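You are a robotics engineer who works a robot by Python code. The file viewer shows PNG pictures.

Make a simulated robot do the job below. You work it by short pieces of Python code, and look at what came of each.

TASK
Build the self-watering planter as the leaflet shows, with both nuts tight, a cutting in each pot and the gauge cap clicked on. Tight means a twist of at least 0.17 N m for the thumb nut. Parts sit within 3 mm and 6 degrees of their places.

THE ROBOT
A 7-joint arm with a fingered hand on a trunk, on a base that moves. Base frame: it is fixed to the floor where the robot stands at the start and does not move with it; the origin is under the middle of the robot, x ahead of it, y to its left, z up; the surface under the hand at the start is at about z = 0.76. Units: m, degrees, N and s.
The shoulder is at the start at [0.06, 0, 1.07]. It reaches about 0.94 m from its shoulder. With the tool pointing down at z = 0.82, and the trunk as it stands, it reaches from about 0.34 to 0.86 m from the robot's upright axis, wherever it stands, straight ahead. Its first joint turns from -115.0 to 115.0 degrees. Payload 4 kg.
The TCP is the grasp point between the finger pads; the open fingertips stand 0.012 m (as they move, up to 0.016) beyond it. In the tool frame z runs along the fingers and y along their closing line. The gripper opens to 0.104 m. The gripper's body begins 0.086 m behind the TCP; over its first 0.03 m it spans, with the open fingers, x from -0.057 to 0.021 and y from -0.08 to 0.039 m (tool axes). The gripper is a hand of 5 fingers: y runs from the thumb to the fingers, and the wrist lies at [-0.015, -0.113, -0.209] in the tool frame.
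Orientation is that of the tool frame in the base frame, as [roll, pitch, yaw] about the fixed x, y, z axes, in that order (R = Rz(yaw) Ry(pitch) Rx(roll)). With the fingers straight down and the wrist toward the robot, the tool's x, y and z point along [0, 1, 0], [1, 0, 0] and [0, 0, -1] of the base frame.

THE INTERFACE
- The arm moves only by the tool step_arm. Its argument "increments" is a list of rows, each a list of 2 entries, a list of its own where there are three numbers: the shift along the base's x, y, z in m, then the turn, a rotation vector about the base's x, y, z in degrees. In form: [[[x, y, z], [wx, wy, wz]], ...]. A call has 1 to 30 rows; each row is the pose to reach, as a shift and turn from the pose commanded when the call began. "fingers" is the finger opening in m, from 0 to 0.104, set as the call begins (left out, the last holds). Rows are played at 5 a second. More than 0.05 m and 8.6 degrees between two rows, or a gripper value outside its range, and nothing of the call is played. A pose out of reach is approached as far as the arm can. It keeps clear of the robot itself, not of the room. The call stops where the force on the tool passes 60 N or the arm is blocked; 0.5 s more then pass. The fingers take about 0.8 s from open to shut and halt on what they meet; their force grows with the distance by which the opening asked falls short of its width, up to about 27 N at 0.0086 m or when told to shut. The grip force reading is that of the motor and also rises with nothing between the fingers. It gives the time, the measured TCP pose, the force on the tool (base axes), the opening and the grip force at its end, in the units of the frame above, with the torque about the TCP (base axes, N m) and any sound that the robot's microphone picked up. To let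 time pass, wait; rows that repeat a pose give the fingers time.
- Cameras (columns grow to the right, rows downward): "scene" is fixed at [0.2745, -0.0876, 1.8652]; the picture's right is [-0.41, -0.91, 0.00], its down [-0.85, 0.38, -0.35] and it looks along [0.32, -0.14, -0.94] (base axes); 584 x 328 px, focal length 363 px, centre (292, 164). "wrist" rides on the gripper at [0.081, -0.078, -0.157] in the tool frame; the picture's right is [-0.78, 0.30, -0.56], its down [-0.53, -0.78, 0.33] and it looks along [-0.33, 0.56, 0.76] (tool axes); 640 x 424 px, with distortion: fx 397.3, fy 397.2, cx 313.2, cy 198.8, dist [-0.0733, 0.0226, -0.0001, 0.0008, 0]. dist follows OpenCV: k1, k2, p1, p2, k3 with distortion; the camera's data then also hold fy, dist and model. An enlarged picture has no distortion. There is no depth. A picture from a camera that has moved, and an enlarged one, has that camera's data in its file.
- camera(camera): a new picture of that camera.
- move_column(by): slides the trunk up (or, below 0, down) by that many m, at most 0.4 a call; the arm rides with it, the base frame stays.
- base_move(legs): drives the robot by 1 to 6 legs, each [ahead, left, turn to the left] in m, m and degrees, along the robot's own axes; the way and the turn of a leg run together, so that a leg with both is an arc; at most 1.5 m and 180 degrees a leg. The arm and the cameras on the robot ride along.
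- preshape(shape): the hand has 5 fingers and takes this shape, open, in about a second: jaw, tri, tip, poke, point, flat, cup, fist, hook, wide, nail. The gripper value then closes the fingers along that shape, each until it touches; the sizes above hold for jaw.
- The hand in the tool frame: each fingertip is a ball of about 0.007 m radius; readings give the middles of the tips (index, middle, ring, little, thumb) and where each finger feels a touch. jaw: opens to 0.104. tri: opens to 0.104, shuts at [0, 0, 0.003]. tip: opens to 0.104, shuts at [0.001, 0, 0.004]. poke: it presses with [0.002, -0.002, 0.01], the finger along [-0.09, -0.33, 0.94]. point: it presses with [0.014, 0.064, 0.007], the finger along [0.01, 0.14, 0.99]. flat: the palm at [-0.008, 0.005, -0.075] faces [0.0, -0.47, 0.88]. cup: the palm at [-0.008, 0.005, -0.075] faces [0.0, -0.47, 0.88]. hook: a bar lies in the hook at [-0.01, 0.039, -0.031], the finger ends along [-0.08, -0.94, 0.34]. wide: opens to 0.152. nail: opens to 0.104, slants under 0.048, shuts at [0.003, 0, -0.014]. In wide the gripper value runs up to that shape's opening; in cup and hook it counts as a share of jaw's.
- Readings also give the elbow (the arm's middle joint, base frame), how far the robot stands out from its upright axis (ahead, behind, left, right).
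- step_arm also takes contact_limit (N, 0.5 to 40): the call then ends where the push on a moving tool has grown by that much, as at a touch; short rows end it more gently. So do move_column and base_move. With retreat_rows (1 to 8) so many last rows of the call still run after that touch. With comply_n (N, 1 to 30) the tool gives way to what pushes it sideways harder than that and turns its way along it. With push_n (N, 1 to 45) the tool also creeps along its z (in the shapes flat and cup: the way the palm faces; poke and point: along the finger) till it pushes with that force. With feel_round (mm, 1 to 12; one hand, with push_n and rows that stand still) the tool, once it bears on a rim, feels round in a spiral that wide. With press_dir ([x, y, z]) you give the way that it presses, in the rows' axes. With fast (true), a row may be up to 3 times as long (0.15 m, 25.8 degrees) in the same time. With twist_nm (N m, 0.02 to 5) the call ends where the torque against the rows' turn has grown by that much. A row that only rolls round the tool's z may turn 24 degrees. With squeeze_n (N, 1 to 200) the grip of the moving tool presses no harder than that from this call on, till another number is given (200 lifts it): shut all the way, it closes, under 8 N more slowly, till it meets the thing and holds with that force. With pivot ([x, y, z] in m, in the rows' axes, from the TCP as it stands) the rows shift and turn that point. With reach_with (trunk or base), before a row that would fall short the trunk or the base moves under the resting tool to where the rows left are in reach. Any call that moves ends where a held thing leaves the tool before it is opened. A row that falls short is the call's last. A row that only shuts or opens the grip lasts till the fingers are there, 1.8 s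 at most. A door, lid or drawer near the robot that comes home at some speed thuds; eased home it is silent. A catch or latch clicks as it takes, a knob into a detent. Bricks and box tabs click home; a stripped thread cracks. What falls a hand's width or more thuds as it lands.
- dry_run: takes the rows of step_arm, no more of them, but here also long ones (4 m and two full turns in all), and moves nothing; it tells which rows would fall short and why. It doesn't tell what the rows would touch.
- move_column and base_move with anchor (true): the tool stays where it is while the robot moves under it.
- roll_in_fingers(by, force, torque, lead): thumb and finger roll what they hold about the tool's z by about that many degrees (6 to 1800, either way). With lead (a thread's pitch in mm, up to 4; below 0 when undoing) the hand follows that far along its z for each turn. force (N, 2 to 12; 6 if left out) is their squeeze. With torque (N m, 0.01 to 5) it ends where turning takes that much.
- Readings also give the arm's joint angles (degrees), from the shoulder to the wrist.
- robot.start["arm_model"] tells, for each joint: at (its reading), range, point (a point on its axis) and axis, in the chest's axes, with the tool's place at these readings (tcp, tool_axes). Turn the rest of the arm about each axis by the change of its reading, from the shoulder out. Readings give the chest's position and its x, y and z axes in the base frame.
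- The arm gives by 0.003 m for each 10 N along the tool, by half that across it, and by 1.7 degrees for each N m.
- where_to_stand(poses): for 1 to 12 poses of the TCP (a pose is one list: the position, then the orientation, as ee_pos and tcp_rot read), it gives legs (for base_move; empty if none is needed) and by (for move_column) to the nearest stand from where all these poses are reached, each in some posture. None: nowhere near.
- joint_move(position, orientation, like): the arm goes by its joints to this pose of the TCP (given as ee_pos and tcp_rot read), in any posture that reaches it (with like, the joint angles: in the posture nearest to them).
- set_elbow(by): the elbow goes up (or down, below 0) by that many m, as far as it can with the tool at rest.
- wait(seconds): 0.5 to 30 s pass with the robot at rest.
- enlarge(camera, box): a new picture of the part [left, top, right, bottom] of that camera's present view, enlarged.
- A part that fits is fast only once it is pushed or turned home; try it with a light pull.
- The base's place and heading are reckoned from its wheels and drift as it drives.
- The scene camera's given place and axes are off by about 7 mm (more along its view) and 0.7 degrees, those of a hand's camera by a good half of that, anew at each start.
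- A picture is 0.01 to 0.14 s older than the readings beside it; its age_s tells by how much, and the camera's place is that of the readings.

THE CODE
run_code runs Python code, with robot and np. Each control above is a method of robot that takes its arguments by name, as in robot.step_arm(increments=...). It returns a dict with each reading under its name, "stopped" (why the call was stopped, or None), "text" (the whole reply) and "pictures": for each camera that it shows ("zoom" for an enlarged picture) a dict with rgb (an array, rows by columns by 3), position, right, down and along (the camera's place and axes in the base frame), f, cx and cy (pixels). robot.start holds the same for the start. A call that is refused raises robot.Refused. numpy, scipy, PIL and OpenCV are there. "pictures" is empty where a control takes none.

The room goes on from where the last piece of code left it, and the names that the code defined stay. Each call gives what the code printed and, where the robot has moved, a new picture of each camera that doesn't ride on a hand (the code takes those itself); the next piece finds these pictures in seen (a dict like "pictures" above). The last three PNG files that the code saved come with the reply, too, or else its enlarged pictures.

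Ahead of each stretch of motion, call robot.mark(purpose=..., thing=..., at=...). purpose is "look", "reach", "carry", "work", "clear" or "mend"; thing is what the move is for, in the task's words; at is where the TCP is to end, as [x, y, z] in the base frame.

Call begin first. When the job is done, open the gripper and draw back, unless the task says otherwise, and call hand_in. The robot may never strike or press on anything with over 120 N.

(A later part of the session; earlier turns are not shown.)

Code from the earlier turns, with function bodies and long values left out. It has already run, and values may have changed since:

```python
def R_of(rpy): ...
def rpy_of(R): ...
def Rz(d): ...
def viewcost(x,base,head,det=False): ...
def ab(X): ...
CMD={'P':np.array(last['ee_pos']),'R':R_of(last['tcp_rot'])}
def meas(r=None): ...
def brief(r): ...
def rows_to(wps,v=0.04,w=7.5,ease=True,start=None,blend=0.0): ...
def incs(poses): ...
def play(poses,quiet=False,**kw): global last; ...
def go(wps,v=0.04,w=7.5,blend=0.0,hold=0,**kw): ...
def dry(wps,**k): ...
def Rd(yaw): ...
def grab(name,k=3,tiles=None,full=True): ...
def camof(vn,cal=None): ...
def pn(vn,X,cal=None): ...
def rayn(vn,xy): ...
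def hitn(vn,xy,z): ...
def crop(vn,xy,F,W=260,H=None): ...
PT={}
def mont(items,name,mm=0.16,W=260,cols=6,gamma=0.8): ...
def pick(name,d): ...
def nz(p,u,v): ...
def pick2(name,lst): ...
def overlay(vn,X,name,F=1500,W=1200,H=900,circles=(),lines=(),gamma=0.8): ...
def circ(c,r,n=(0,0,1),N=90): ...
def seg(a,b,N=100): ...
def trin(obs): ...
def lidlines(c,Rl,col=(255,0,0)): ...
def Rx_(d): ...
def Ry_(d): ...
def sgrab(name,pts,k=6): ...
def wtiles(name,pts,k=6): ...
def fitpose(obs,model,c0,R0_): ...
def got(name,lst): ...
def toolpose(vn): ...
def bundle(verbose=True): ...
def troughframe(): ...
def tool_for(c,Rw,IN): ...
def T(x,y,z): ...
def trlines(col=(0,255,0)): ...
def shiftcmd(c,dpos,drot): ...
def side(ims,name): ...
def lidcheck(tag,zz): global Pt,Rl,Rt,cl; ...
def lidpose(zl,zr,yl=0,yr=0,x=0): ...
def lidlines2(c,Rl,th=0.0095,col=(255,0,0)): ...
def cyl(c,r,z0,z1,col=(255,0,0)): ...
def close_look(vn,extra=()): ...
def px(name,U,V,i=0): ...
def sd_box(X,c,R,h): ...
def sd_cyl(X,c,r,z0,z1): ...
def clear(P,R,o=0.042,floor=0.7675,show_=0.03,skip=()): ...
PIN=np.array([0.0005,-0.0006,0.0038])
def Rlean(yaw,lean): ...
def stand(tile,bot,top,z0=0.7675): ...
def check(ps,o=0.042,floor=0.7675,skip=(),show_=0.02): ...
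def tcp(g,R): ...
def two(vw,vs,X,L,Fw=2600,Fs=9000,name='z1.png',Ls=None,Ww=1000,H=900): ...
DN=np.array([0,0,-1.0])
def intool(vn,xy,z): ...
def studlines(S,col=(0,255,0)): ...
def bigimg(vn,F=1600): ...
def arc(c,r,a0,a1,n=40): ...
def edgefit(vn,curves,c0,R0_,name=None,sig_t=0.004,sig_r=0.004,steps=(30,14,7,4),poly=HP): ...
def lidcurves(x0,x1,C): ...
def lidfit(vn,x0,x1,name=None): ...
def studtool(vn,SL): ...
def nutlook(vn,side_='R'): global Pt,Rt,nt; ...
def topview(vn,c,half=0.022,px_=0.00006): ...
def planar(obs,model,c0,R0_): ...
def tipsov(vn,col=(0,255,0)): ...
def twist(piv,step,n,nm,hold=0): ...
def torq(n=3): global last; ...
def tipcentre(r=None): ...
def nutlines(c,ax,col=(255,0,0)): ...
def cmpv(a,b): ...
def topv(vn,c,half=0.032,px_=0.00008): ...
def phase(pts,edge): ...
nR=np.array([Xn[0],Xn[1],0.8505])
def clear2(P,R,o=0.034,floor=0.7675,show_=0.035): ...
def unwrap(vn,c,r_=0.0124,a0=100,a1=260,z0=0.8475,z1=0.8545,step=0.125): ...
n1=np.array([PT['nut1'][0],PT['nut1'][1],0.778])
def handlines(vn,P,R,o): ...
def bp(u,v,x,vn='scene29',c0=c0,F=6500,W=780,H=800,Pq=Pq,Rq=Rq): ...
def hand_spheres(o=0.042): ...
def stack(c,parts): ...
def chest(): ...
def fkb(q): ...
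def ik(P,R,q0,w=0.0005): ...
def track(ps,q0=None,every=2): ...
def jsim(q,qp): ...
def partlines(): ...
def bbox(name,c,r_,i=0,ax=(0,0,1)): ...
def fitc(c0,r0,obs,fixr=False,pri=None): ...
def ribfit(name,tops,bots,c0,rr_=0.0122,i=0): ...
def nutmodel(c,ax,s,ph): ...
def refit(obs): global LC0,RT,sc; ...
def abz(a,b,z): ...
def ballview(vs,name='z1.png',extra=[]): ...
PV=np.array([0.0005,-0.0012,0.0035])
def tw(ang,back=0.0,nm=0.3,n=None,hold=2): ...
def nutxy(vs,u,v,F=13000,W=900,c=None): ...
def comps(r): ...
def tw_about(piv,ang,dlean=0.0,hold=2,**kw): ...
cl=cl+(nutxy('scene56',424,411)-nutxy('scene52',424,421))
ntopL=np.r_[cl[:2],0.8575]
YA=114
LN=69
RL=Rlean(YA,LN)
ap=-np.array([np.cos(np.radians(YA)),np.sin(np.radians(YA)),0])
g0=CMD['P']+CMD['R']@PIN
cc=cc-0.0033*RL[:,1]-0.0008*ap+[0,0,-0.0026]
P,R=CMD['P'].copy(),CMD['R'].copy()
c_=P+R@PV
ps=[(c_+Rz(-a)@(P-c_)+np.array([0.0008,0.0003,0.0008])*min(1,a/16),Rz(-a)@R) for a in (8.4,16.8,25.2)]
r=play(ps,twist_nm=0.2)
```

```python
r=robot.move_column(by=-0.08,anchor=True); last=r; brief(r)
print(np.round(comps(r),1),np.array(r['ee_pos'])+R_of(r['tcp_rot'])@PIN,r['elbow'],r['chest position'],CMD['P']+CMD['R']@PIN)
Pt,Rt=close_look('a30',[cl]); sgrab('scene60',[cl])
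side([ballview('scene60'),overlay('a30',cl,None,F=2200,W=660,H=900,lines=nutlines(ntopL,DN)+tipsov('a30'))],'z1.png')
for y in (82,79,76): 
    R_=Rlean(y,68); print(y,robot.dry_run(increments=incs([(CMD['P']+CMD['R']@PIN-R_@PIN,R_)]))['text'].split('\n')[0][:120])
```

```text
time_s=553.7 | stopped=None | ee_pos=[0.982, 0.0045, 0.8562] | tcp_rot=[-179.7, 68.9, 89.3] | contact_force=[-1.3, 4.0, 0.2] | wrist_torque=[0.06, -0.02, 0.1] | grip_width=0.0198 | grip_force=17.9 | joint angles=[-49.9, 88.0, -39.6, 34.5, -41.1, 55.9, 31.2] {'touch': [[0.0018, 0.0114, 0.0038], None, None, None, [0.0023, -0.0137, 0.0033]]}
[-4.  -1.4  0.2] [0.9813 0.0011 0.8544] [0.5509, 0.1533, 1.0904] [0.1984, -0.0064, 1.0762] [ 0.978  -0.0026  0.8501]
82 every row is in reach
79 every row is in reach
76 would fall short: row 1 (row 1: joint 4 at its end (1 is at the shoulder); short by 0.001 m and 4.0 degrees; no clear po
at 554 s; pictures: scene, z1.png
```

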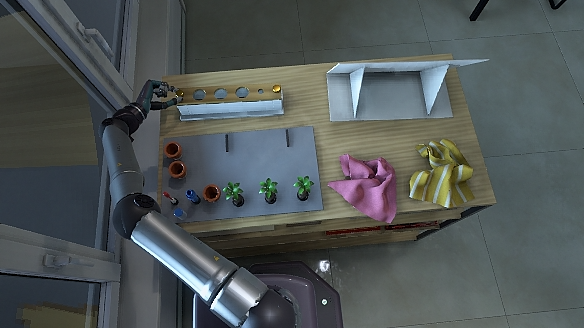

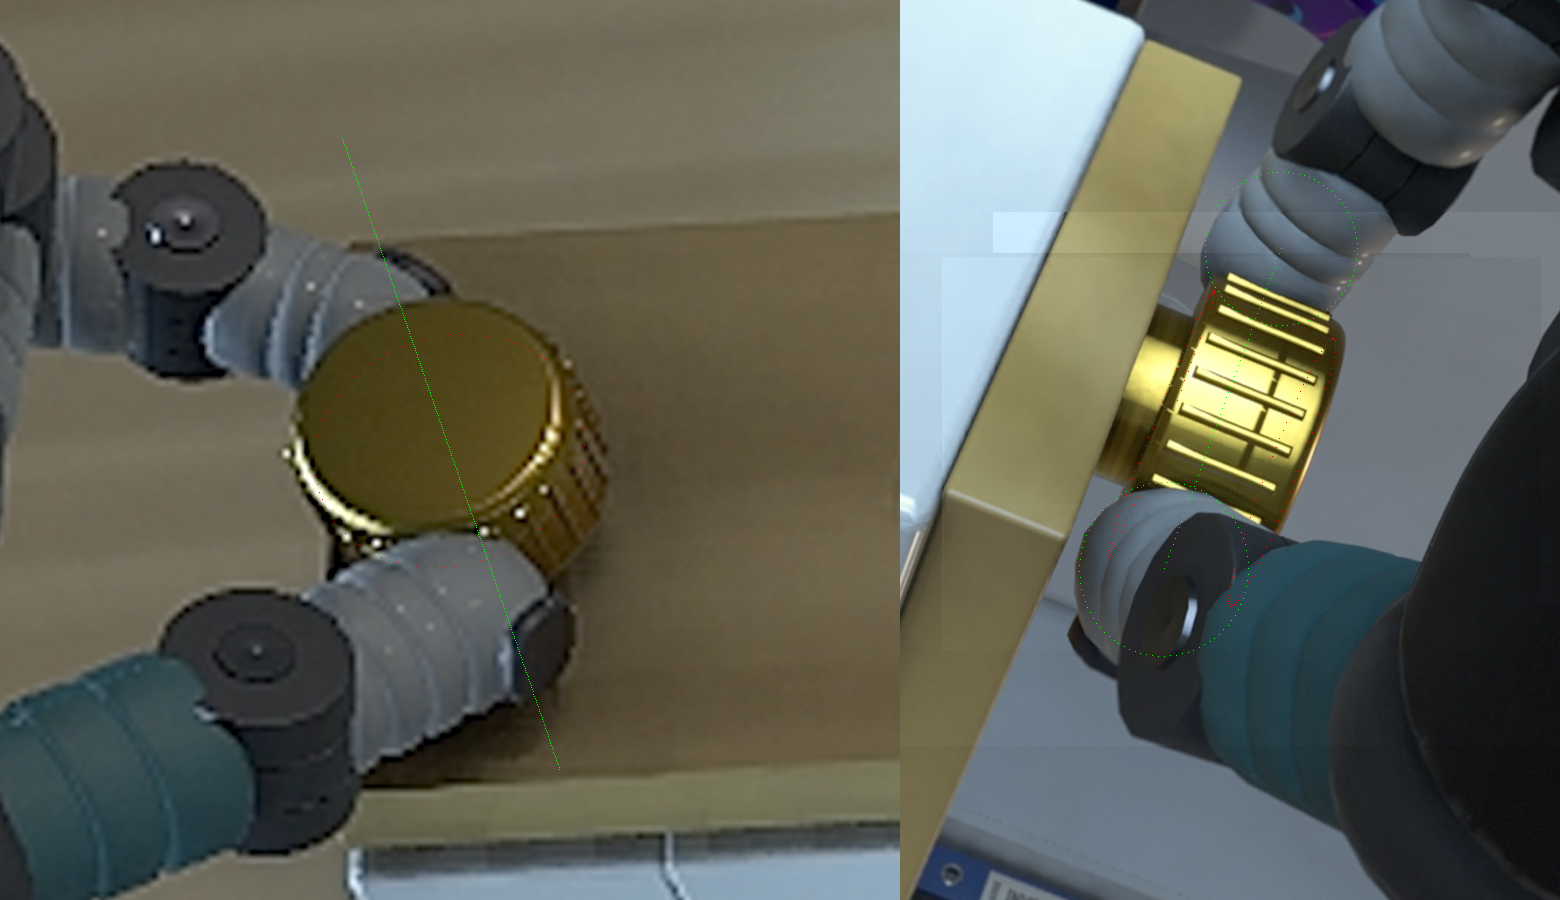

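```python
CMD['P'],CMD['R']=meas()
TV=np.array([0.001,-0.0175,0.003])
robot.mark(purpose='work',thing='thumb nut',at=CMD['P'].round(4).tolist())
for i in range(3):
    r=tw_about(TV,2.3,-0.3)
    if r['stopped'] or r['grip_force']<15: break
T1,F1_=torq(2); print(last['fingertips'],last['touch'])
Pt,Rt=close_look('a31',[cl]); sgrab('scene61',[cl])
side([ballview('scene61'),overlay('a31',cl,None,F=2200,W=660,H=900,lines=nutlines(ntopL,DN)+tipsov('a31'))],'z1.png')
```

```text
yaw [-179.8, 68.7, 87.2] stop None Tz 0.15 F [-4.9 -0.5 -0.1] grip 17.9 0.0198 pinch [0.9813 0.0012 0.8544] j4 30.0 
yaw [-180.0, 68.0, 84.8] stop None Tz 0.16 F [-5.5 -0.8 -0.4] grip 18.3 0.0199 pinch [0.9826 0.0011 0.8523] j4 24.5 
yaw [-179.8, 67.8, 82.6] stop None Tz 0.04 F [-6.4  0.5 -1. ] grip 4.8 0.0172 pinch [ 0.9812 -0.0006  0.853 ] j4 17.1 
torque [0.05  0.    0.015] [0.03, 0.0] force [ 2.2   4.42 -0.98]
[[0.0009, 0.0124, 0.0027], [-0.0086, -0.0042, -0.0516], [-0.0247, -0.0055, -0.0603], [-0.0367, -0.0075, -0.0659], [0.0036, -0.0098, 0.0008]] [[-0.0006, 0.0106, 0.0066], None, None, None, [-0.0004, -0.0071, 0.0058]]
at 557 s; pictures: scene, z1.png
```

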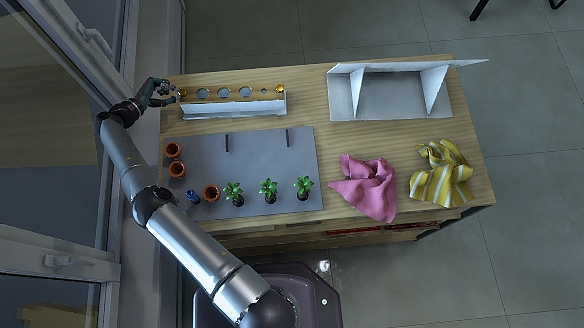

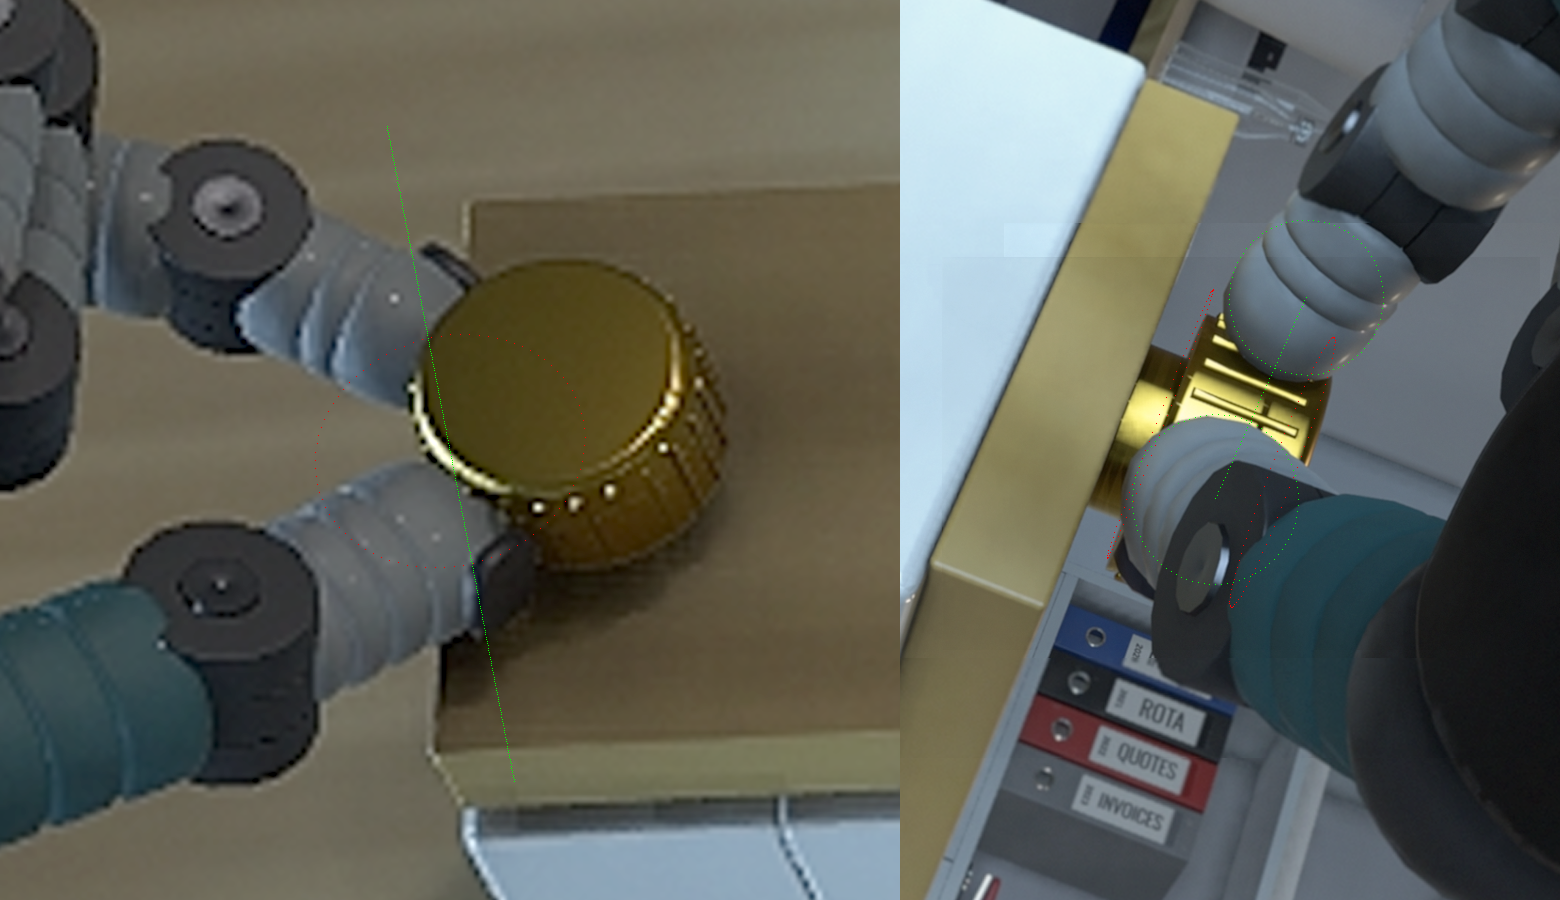

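```python
cl=cl+(nutxy('scene61',548,374)-nutxy('scene57',424,421)); ntopL=np.r_[cl[:2],0.8575]; print(cl)
YA=115; LN=69; RL=Rlean(YA,LN); ap=-np.array([np.cos(np.radians(YA)),np.sin(np.radians(YA)),0])
cc=np.r_[cl[:2],0.8512]+0.0012*ap-0.001*RL[:,1]
print(clear2(tcp(cc,RL),RL))
robot.mark(purpose='mend',thing='thumb nut',at=tcp(cc,RL).round(4).tolist())
CMD['P'],CMD['R']=meas()
g0=CMD['P']+CMD['R']@PIN
ps=[(CMD['P'],CMD['R'])]*2+[(tcp(g0+(cc-g0)*min(1,s*1.3),Rlean(82.6+(YA-82.6)*s,68+s)),Rlean(82.6+(YA-82.6)*s,68+s)) for s in (0.08,0.25,0.42,0.59,0.76,0.92,1,1)]
r=play(ps,fingers=0.035)
print(np.array(r['ee_pos'])+R_of(r['tcp_rot'])@PIN,cc,r['elbow'])
Pt,Rt=close_look('a32',[cl]); sgrab('scene62',[cl])
side([ballview('scene62'),overlay('a32',cl,None,F=2200,W=660,H=900,lines=nutlines(ntopL,DN)+tipsov('a32'))],'z1.png')
```

```text
[ 0.98   -0.0118  0.852 ]
{'trough': 21, 'pot1': -3, 'pot2': 30}
time_s=561.3 | stopped=None | ee_pos=[0.9786, -0.0136, 0.8531] | tcp_rot=[-179.4, 68.8, 115.3] | contact_force=[-0.1, -0.5, 0.9] | wrist_torque=[0.01, -0.02, -0.01] | grip_width=0.0338 | grip_force=0.0 | joint angles=[-65.8, 89.9, -66.0, 69.7, -56.2, 7.5, 62.2] {"joints allow a turn about the tool's z of": [40.0, -20.0]}
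[ 0.9795 -0.0169  0.8513] [ 0.9796 -0.0133  0.8512] [0.4918, 0.2286, 1.0756]
at 561 s; pictures: scene, z1.png
```

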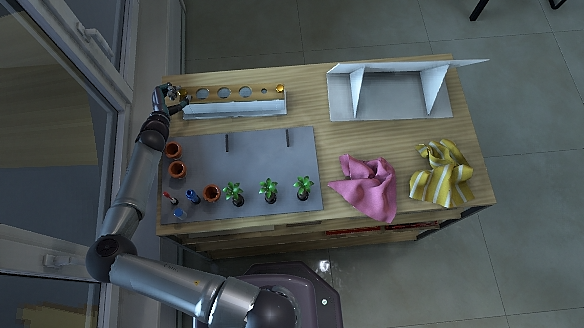

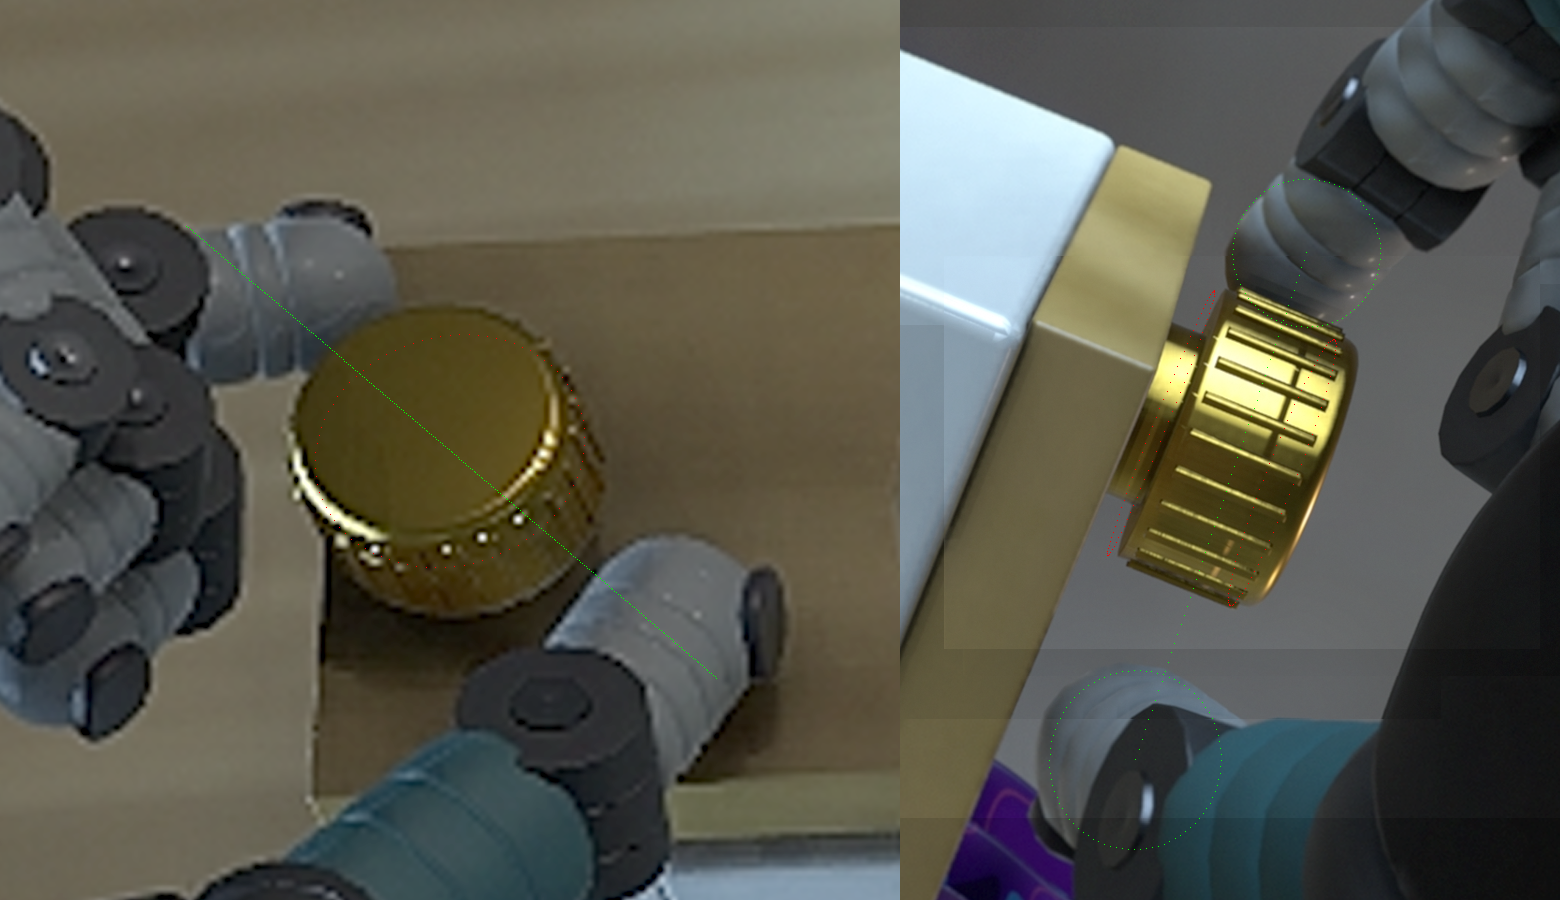

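```python
sgrab('scene63',[PT['pot1'],n1])
a=overlay('scene63',PT['pot1']+[-0.03,0,0],None,F=5000,W=780,H=800,lines=partlines(),gamma=0.6)
b=overlay('scene34',PT['pot1']+[-0.03,0,0],None,F=5000,W=780,H=800,lines=partlines(),gamma=0.6)
side([a,b],'z1.png')
Pm,Rm=meas(); print(clear2(Pm,Rm),camof('a32')[0],PT['pot1'])
```

```text
{'trough': 21, 'pot1': -5, 'pot2': 29} [0.8316 0.1164 0.8364] [0.8231 0.0816 0.8172]
at 561 s; pictures: z1.png
```

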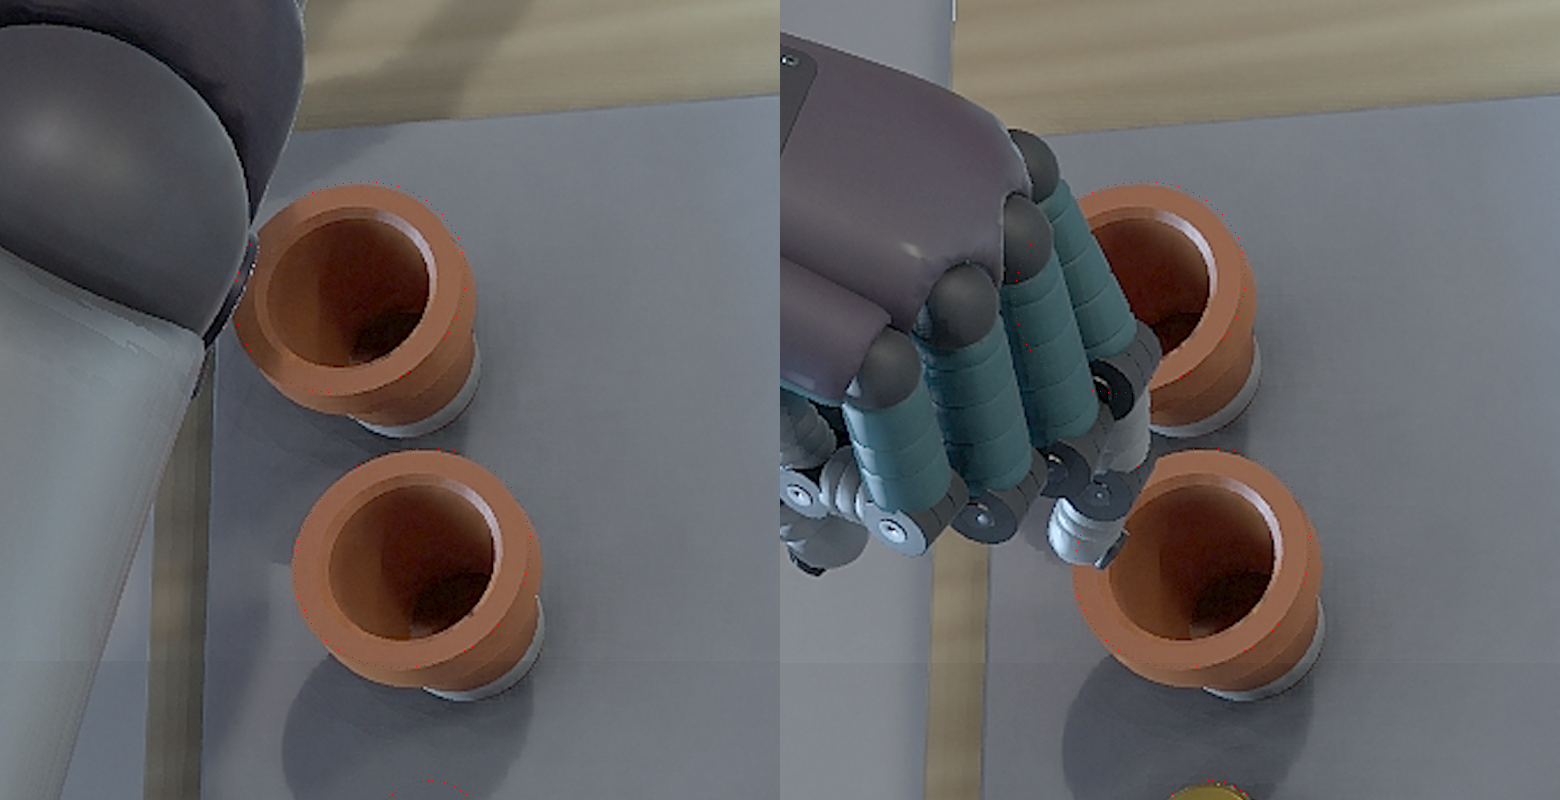

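```python
YA=113.5; RL=Rlean(YA,LN)
cc=cc-0.0036*ap+0.0022*RL[:,1]+[0,0,0.0012]
robot.mark(purpose='reach',thing='thumb nut',at=tcp(cc,RL).round(4).tolist())
r=play([(tcp(cc,RL),RL)]*3); print(np.array(r['ee_pos'])+R_of(r['tcp_rot'])@PIN,cc)
Pt,Rt=close_look('a33',[cl]); sgrab('scene64',[cl])
side([ballview('scene64'),overlay('a33',cl,None,F=2200,W=660,H=900,lines=nutlines(ntopL,DN)+tipsov('a33'))],'z1.png')
```

```text
time_s=562.0 | stopped=None | ee_pos=[0.9796, -0.0081, 0.8546] | tcp_rot=[180.0, 69.2, 113.3] | contact_force=[0.3, -0.4, 0.7] | wrist_torque=[0.01, 0.01, 0.0] | grip_width=0.0338 | grip_force=0.1 | joint angles=[-64.6, 87.7, -62.0, 67.9, -56.1, 12.0, 58.8] {'mean force': [-0.15, -0.23, 0.02], "joints allow a turn about the tool's z of": [50.0, -90.0]}
[ 0.9804 -0.0114  0.8528] [ 0.9801 -0.0091  0.8524]
at 562 s; pictures: scene, z1.png
```

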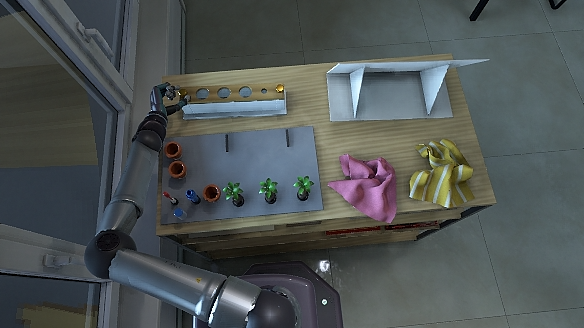

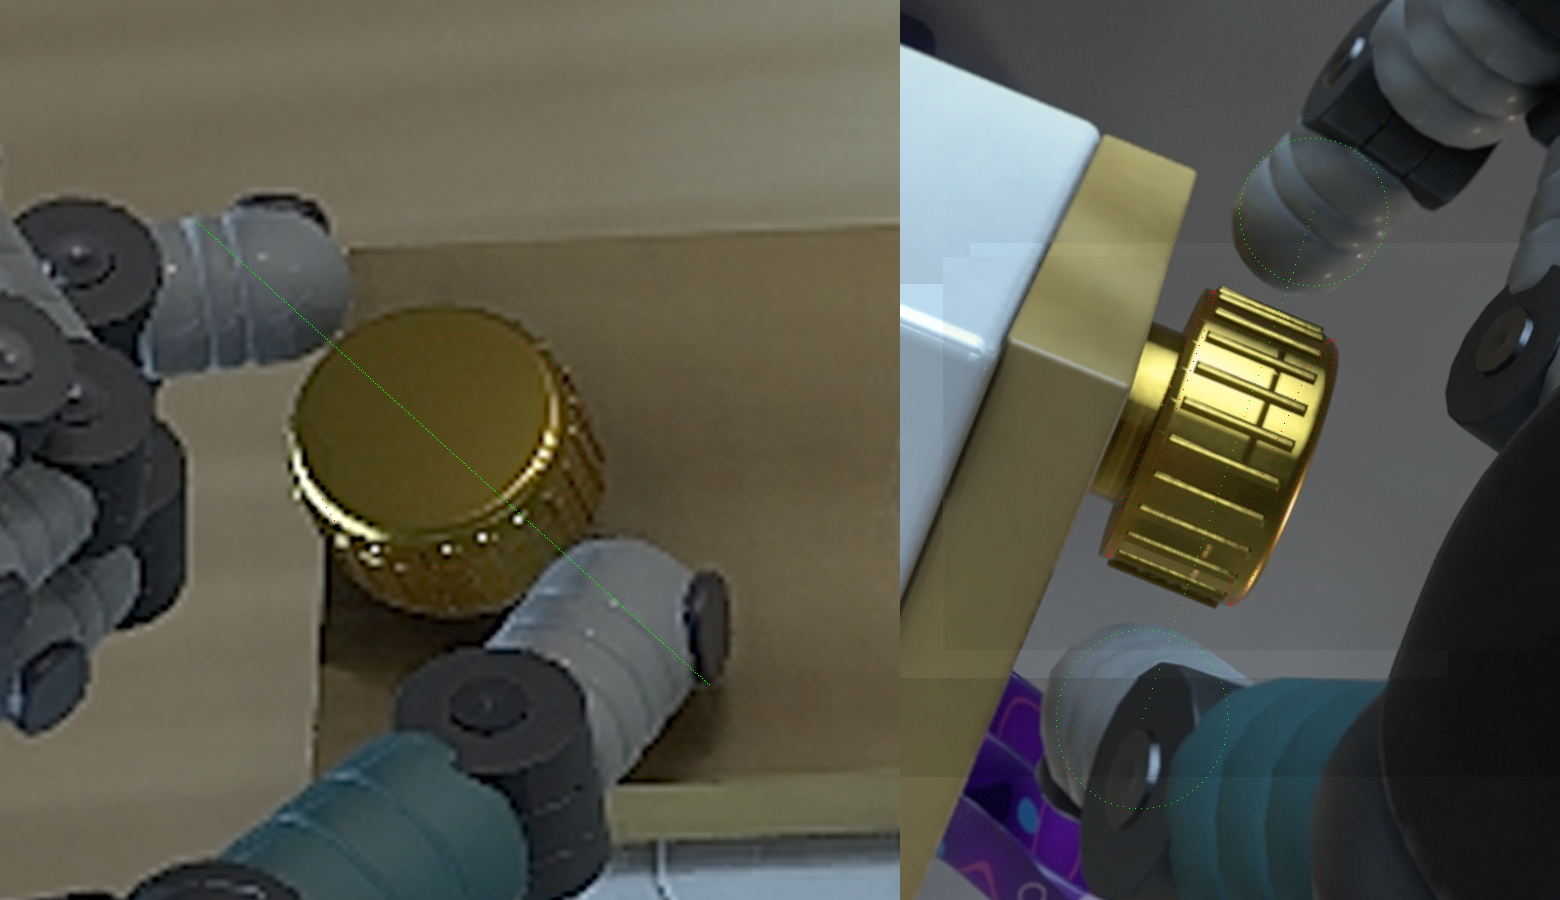

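```python
robot.mark(purpose='work',thing='thumb nut',at=CMD['P'].round(4).tolist())
r=play([(CMD['P'],CMD['R'])]*1,fingers=0.0,squeeze_n=9,quiet=True)
r=play([(CMD['P'],CMD['R'])]*3,squeeze_n=25)
print(np.round(comps(r),1),np.array(r['ee_pos'])+R_of(r['tcp_rot'])@PIN)
sgrab('scene65',[cl]); a=ballview('scene65')
if r['grip_force']>20:
    r,fa=tw(8,-0.0004,nm=0.17,n=2,hold=1)
    T1,F1_=torq(1); print(np.round(comps(last),1))
Pt,Rt=close_look('a34',[cl]); sgrab('scene66',[cl])
side([a.crop((80,0,860,900)),ballview('scene66').crop((80,0,860,900))],'z1.png')
```

```text
time_s=564.3 | stopped=None | ee_pos=[0.9796, -0.0079, 0.8542] | tcp_rot=[180.0, 69.2, 113.3] | contact_force=[0.4, 0.7, 0.1] | wrist_torque=[0.01, -0.02, 0.03] | grip_width=0.0184 | grip_force=24.7 | joint angles=[-64.7, 87.7, -62.1, 68.0, -56.1, 12.0, 58.9] {'mean force': [0.55, 0.53, -0.12], 'touch': [[0.0002, 0.0116, 0.004], None, None, None, [-0.0002, -0.0123, 0.0028]], "joints allow a turn about the tool's z of": [50.0, -90.0]}
[-0.3  0.7 -0.1] [ 0.9804 -0.0112  0.8524]
yaw 105.6 stop stopped in row 3: the torque grew by the amount asked; the commanded pose is now the measured one Tz 0.13 F along -0.9 across 0.6 up -0.2 grip 25.0 0.0174 pinch [ 0.9807 -0.0115  0.8519] 
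torque [ 0.04 -0.04  0.15] [0.15] force [0.21 0.57 0.45]
[-0.5  0.4  0.4]
at 566 s; pictures: scene, z1.png
```

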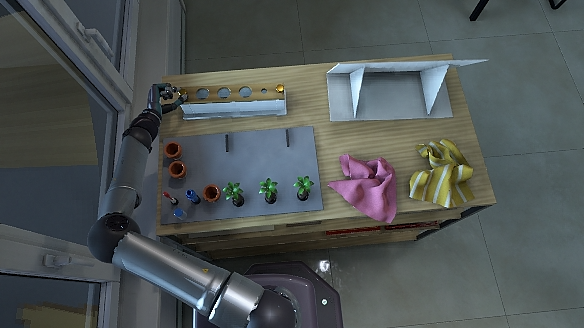

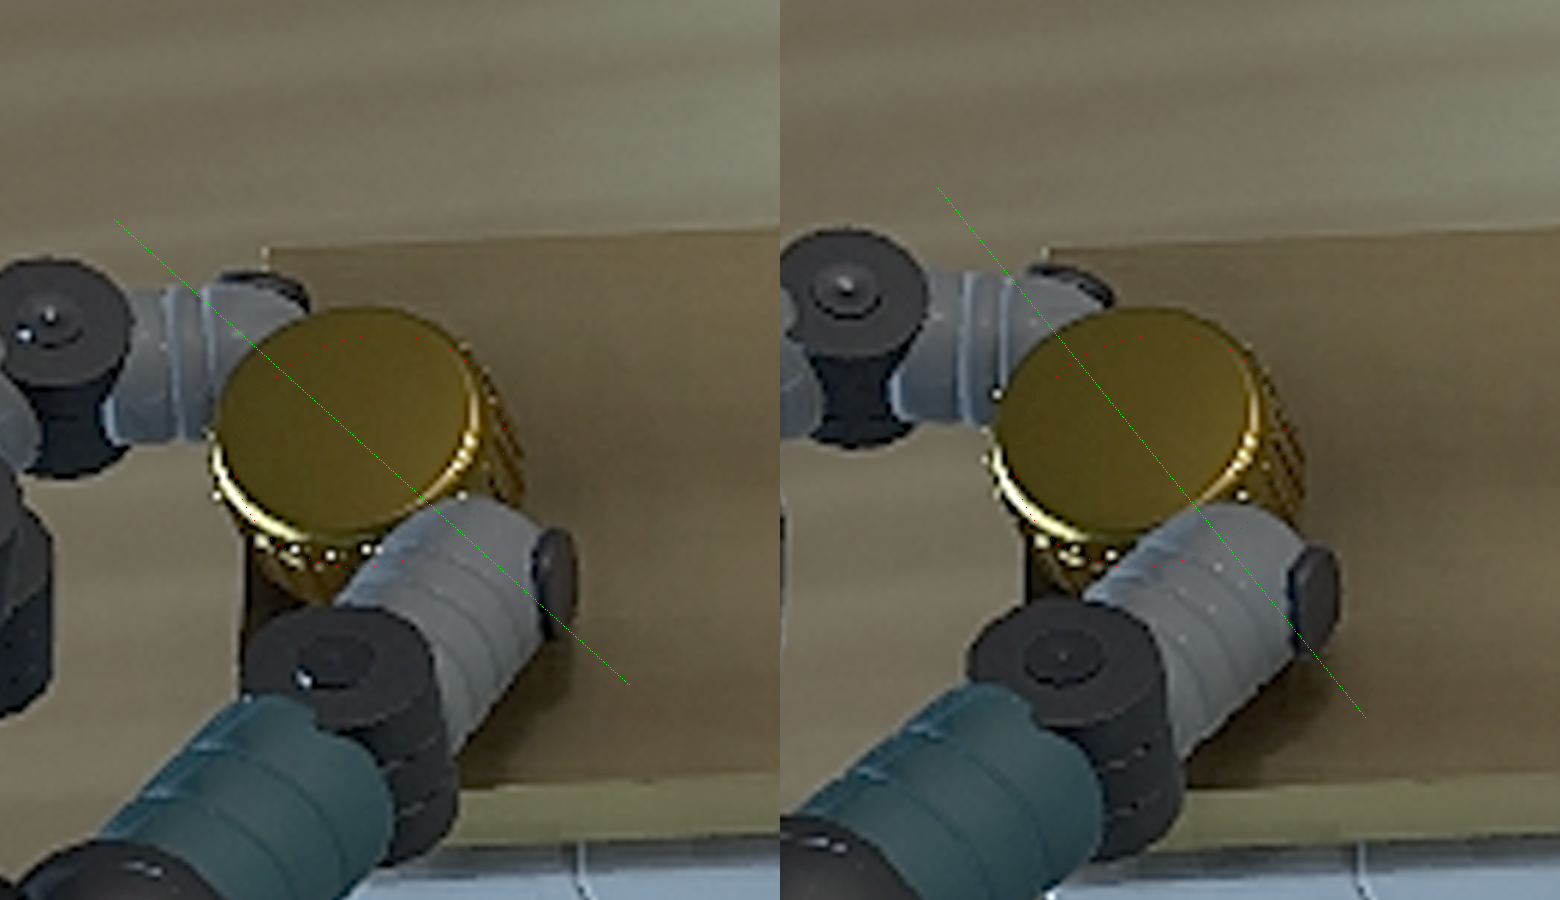

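```python
r,fa=tw(5,-0.0002,nm=0.11,n=2,hold=1)
T1,F1_=torq(2); print(np.round(comps(last),1))
Pt,Rt=close_look('a35',[cl]); sgrab('scene67',[cl])
side([ballview('scene66').crop((80,0,860,900)),ballview('scene67').crop((80,0,860,900))],'z1.png')
```

```text
yaw 100.6 stop None Tz 0.03 F along -2.7 across 0.7 up -0.9 grip 25.2 0.0165 pinch [ 0.9804 -0.0082  0.8524] 
torque [0.01 0.01 0.02] [0.01, 0.03] force [0.84 3.38 0.22]
[-3.2  1.2 -0.1]
at 568 s; pictures: scene, z1.png
```

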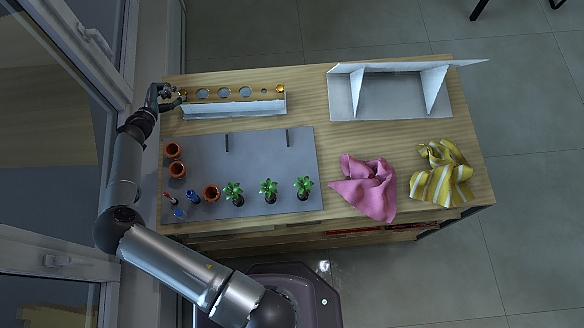

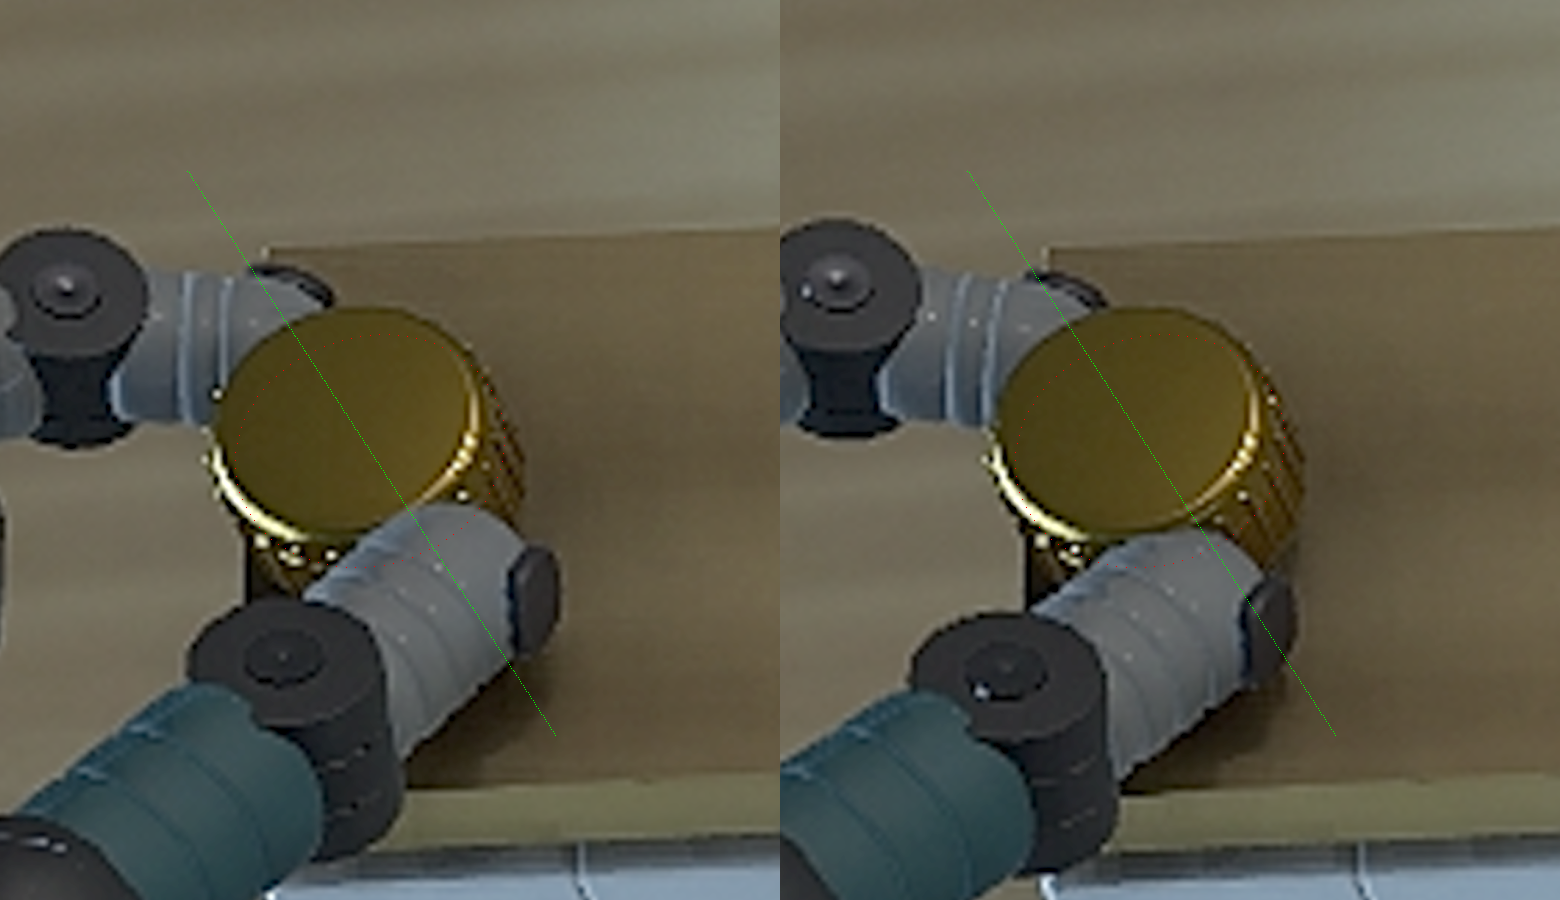

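```python
YA=112.5; RL=Rlean(YA,LN); ap=-np.array([np.cos(np.radians(YA)),np.sin(np.radians(YA)),0])
cc=np.r_[cl[:2],0.8522]-0.0003*ap+0.0005*RL[:,1]
print(clear2(tcp(cc,RL),RL), CMD['P']+CMD['R']@PIN)
robot.mark(purpose='reach',thing='thumb nut',at=tcp(cc,RL).round(4).tolist())
ps=[(CMD['P'],CMD['R'])]+[(tcp(cc,Rlean(y,LN)),Rlean(y,LN)) for y in (104,109,112.5,112.5)]
r=play(ps,fingers=0.032)
print(np.array(r['ee_pos'])+R_of(r['tcp_rot'])@PIN,cc)
Pt,Rt=close_look('a36',[cl]); sgrab('scene68',[cl])
side([ballview('scene68'),overlay('a36',cl,None,F=2200,W=660,H=900,lines=nutlines(ntopL,DN)+tipsov('a36'))],'z1.png')
```

```text
{'trough': 21, 'pot1': 4} [ 0.9808 -0.0118  0.8519]
time_s=570.1 | stopped=None | ee_pos=[0.9787, -0.0077, 0.8534] | tcp_rot=[-179.8, 68.7, 112.5] | contact_force=[0.2, 0.0, 0.2] | wrist_torque=[0.0, 0.06, 0.0] | grip_width=0.0336 | grip_force=0.2 | joint angles=[-63.8, 86.3, -59.7, 67.2, -56.3, 13.9, 57.1] {"joints allow a turn about the tool's z of": [50.0, -80.0]}
[ 0.9794 -0.011   0.8516] [ 0.9804 -0.0113  0.8522]
at 570 s; pictures: scene, z1.png
```

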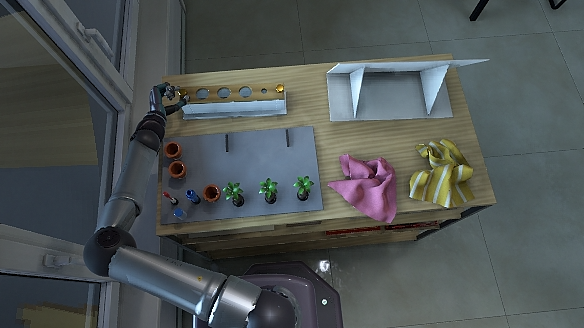

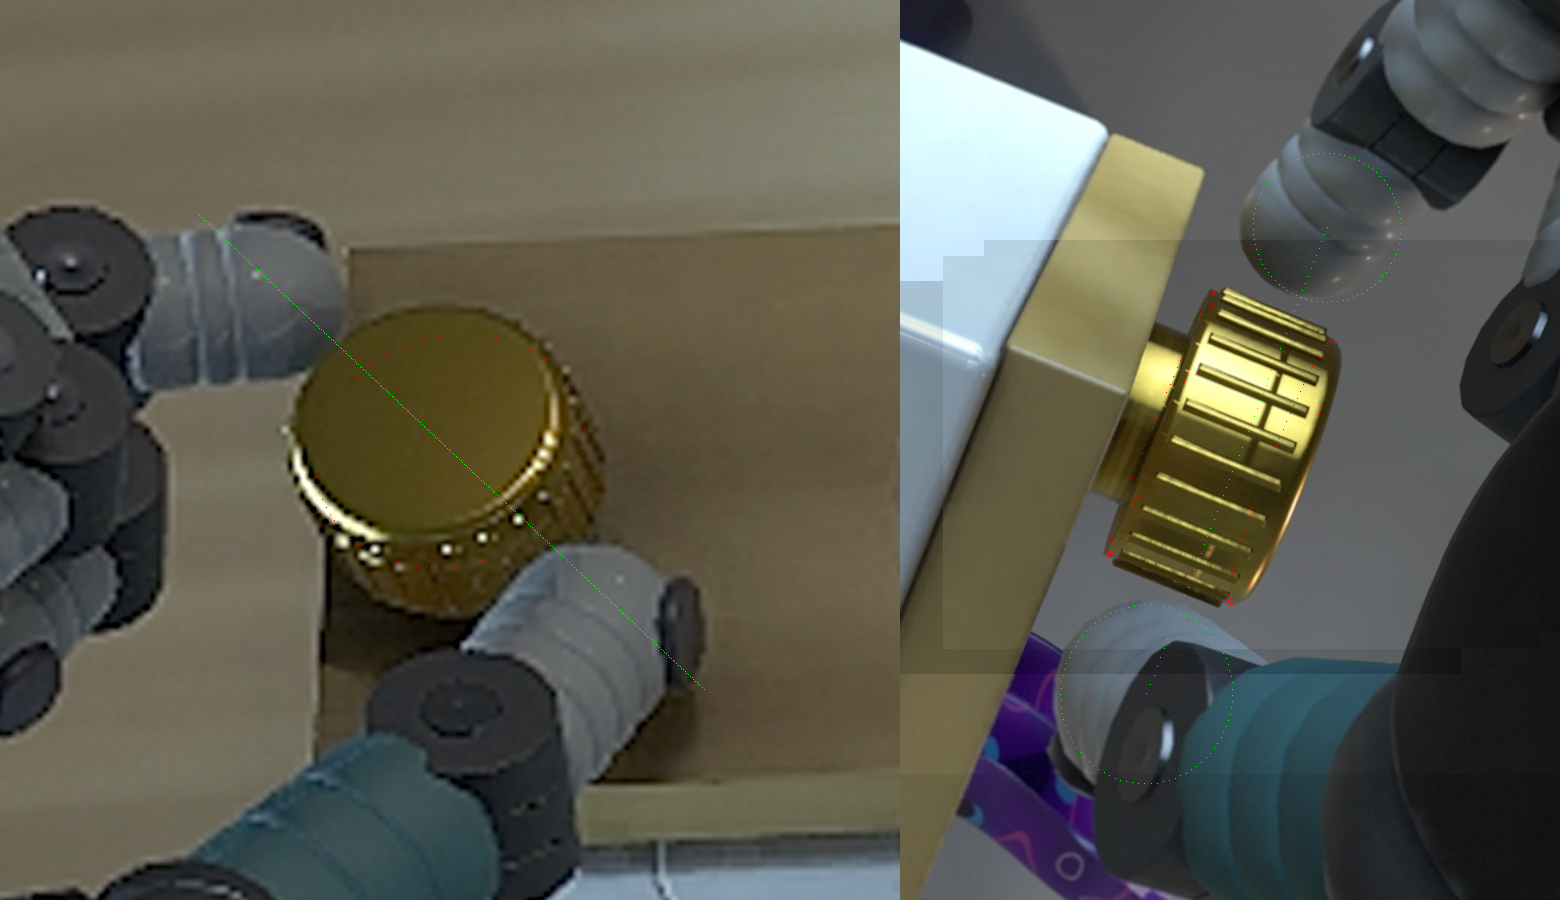

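```python
cc=cc+0.0021*ap
r=play([(tcp(cc,RL),RL)]*2,quiet=True)
robot.mark(purpose='work',thing='thumb nut',at=CMD['P'].round(4).tolist())
r=play([(CMD['P'],CMD['R'])]*1,fingers=0.0,squeeze_n=9,quiet=True)
r=play([(CMD['P'],CMD['R'])]*3,squeeze_n=24)
print(np.round(comps(r),1),np.array(r['ee_pos'])+R_of(r['tcp_rot'])@PIN)
sgrab('scene69',[cl]); a=ballview('scene69')
if r['grip_force']>20 and np.abs(comps(r)).max()<2.5:
    P,R=CMD['P'].copy(),CMD['R'].copy(); c_=P+R@PV
    r=play([(c_+Rz(-a_)@(P-c_),Rz(-a_)@R) for a_ in (8.4,16.8)],twist_nm=0.24)
    print(np.round(comps(r),1),np.array(r['ee_pos'])+R_of(r['tcp_rot'])@PIN)
    T1,F1_=torq(1)
Pt,Rt=close_look('a37',[cl]); sgrab('scene70',[cl])
side([a.crop((80,0,860,900)),ballview('scene70').crop((80,0,860,900))],'z1.png')
```

```text
time_s=572.8 | stopped=None | ee_pos=[0.9801, -0.0098, 0.8533] | tcp_rot=[-179.7, 68.8, 112.7] | contact_force=[1.8, 0.6, 0.0] | wrist_torque=[0.01, 0.03, 0.01] | grip_width=0.0167 | grip_force=24.0 | joint angles=[-63.7, 86.6, -60.1, 67.3, -56.3, 13.5, 57.5] {'mean force': [2.14, 0.08, 0.22], 'touch': [[-0.0004, 0.0123, 0.0042], None, None, None, [-0.0013, -0.0122, 0.002]], "joints allow a turn about the tool's z of": [50.0, -80.0]}
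[0.7 2.  0.2] [ 0.9808 -0.0131  0.8515]
time_s=573.8 | stopped=None | ee_pos=[0.9821, -0.0082, 0.8547] | tcp_rot=[179.8, 68.6, 95.5] | contact_force=[4.4, 0.1, -1.0] | wrist_torque=[0.02, -0.01, 0.22] | grip_width=0.0154 | grip_force=24.4 | joint angles=[-53.4, 83.9, -42.4, 48.4, -46.5, 42.6, 37.9] {'touch': [[0.001, 0.011, 0.0045], None, None, None, [-0.0004, -0.0131, 0.0034]], "joints allow a turn about the tool's z of": [50.0, -60.0]}
[ 0.3  4.4 -1. ] [ 0.9818 -0.0116  0.8528]
torque [ 0.05 -0.02  0.25] [0.25] force [ 3.91  1.07 -0.38]
at 574 s; pictures: scene, z1.png
```

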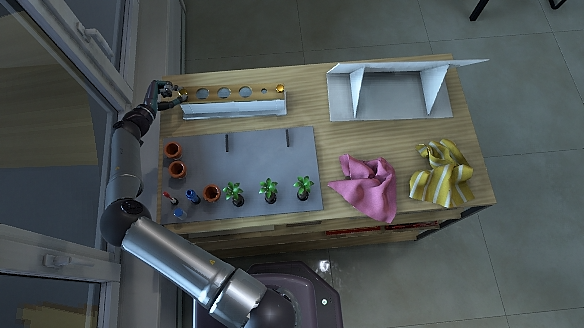

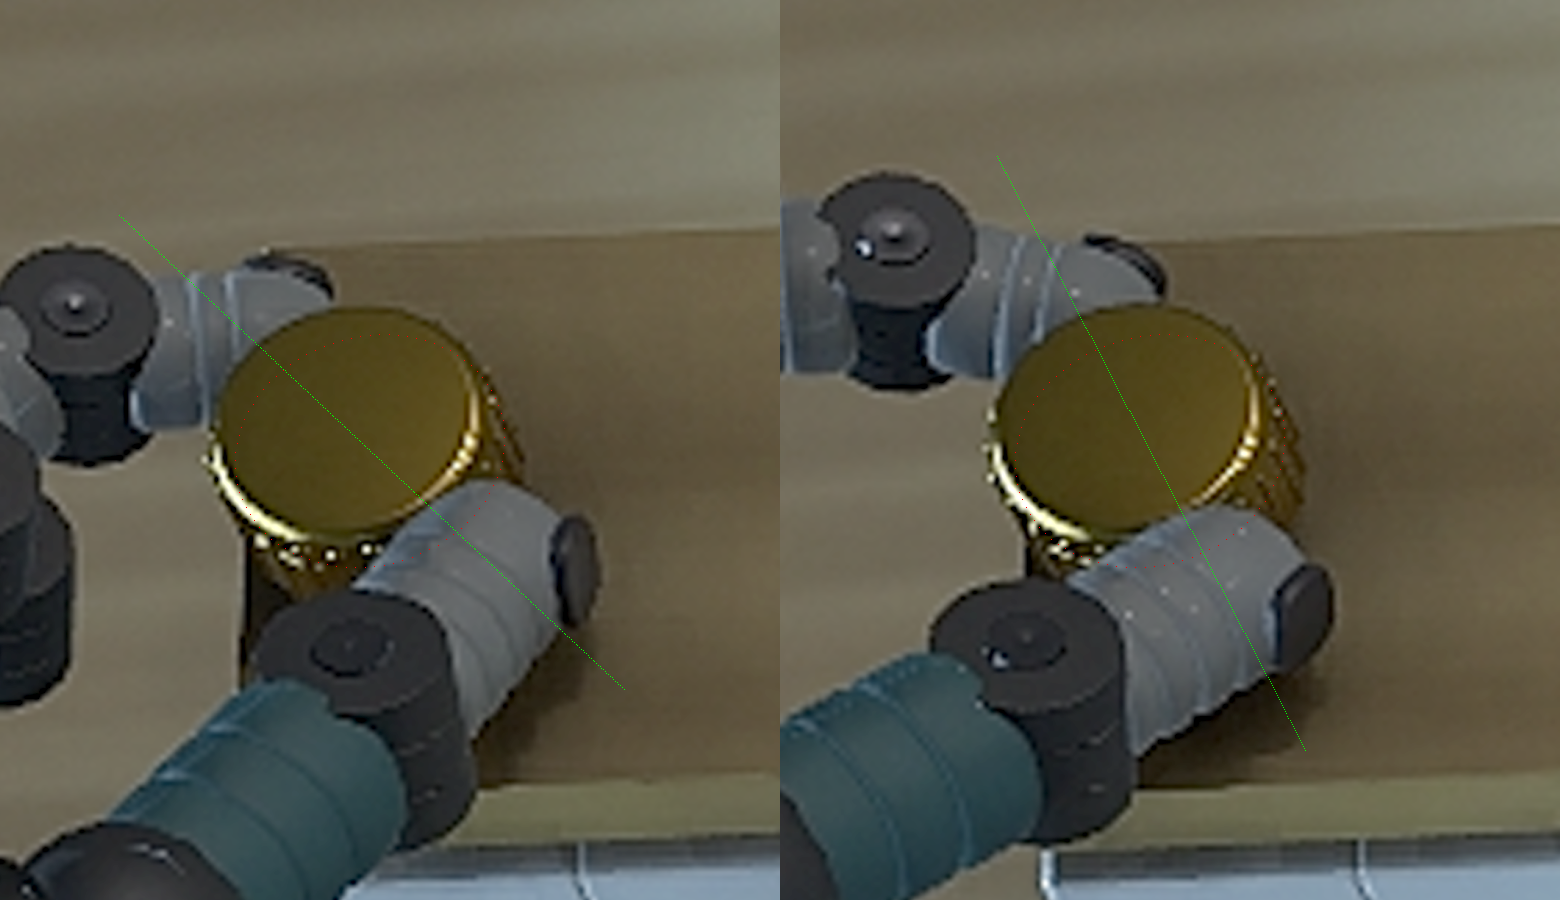

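```python
sgrab('scene71',[nR,T(0.1,0,0.01),T(-0.02,0,0.01)])
hl=[(circ(T(x,0,0.0098),r_),(255,0,0)) for x,r_ in ((0.0968,0.0216),(0.027,0.0216),(-0.0432,0.0216),(-0.1038,0.0096))]
overlay('scene71',T(0,0,0.01),'z2.png',F=5000,W=1700,H=600,lines=hl)
```

```text
at 574 s; pictures: z2.png
```

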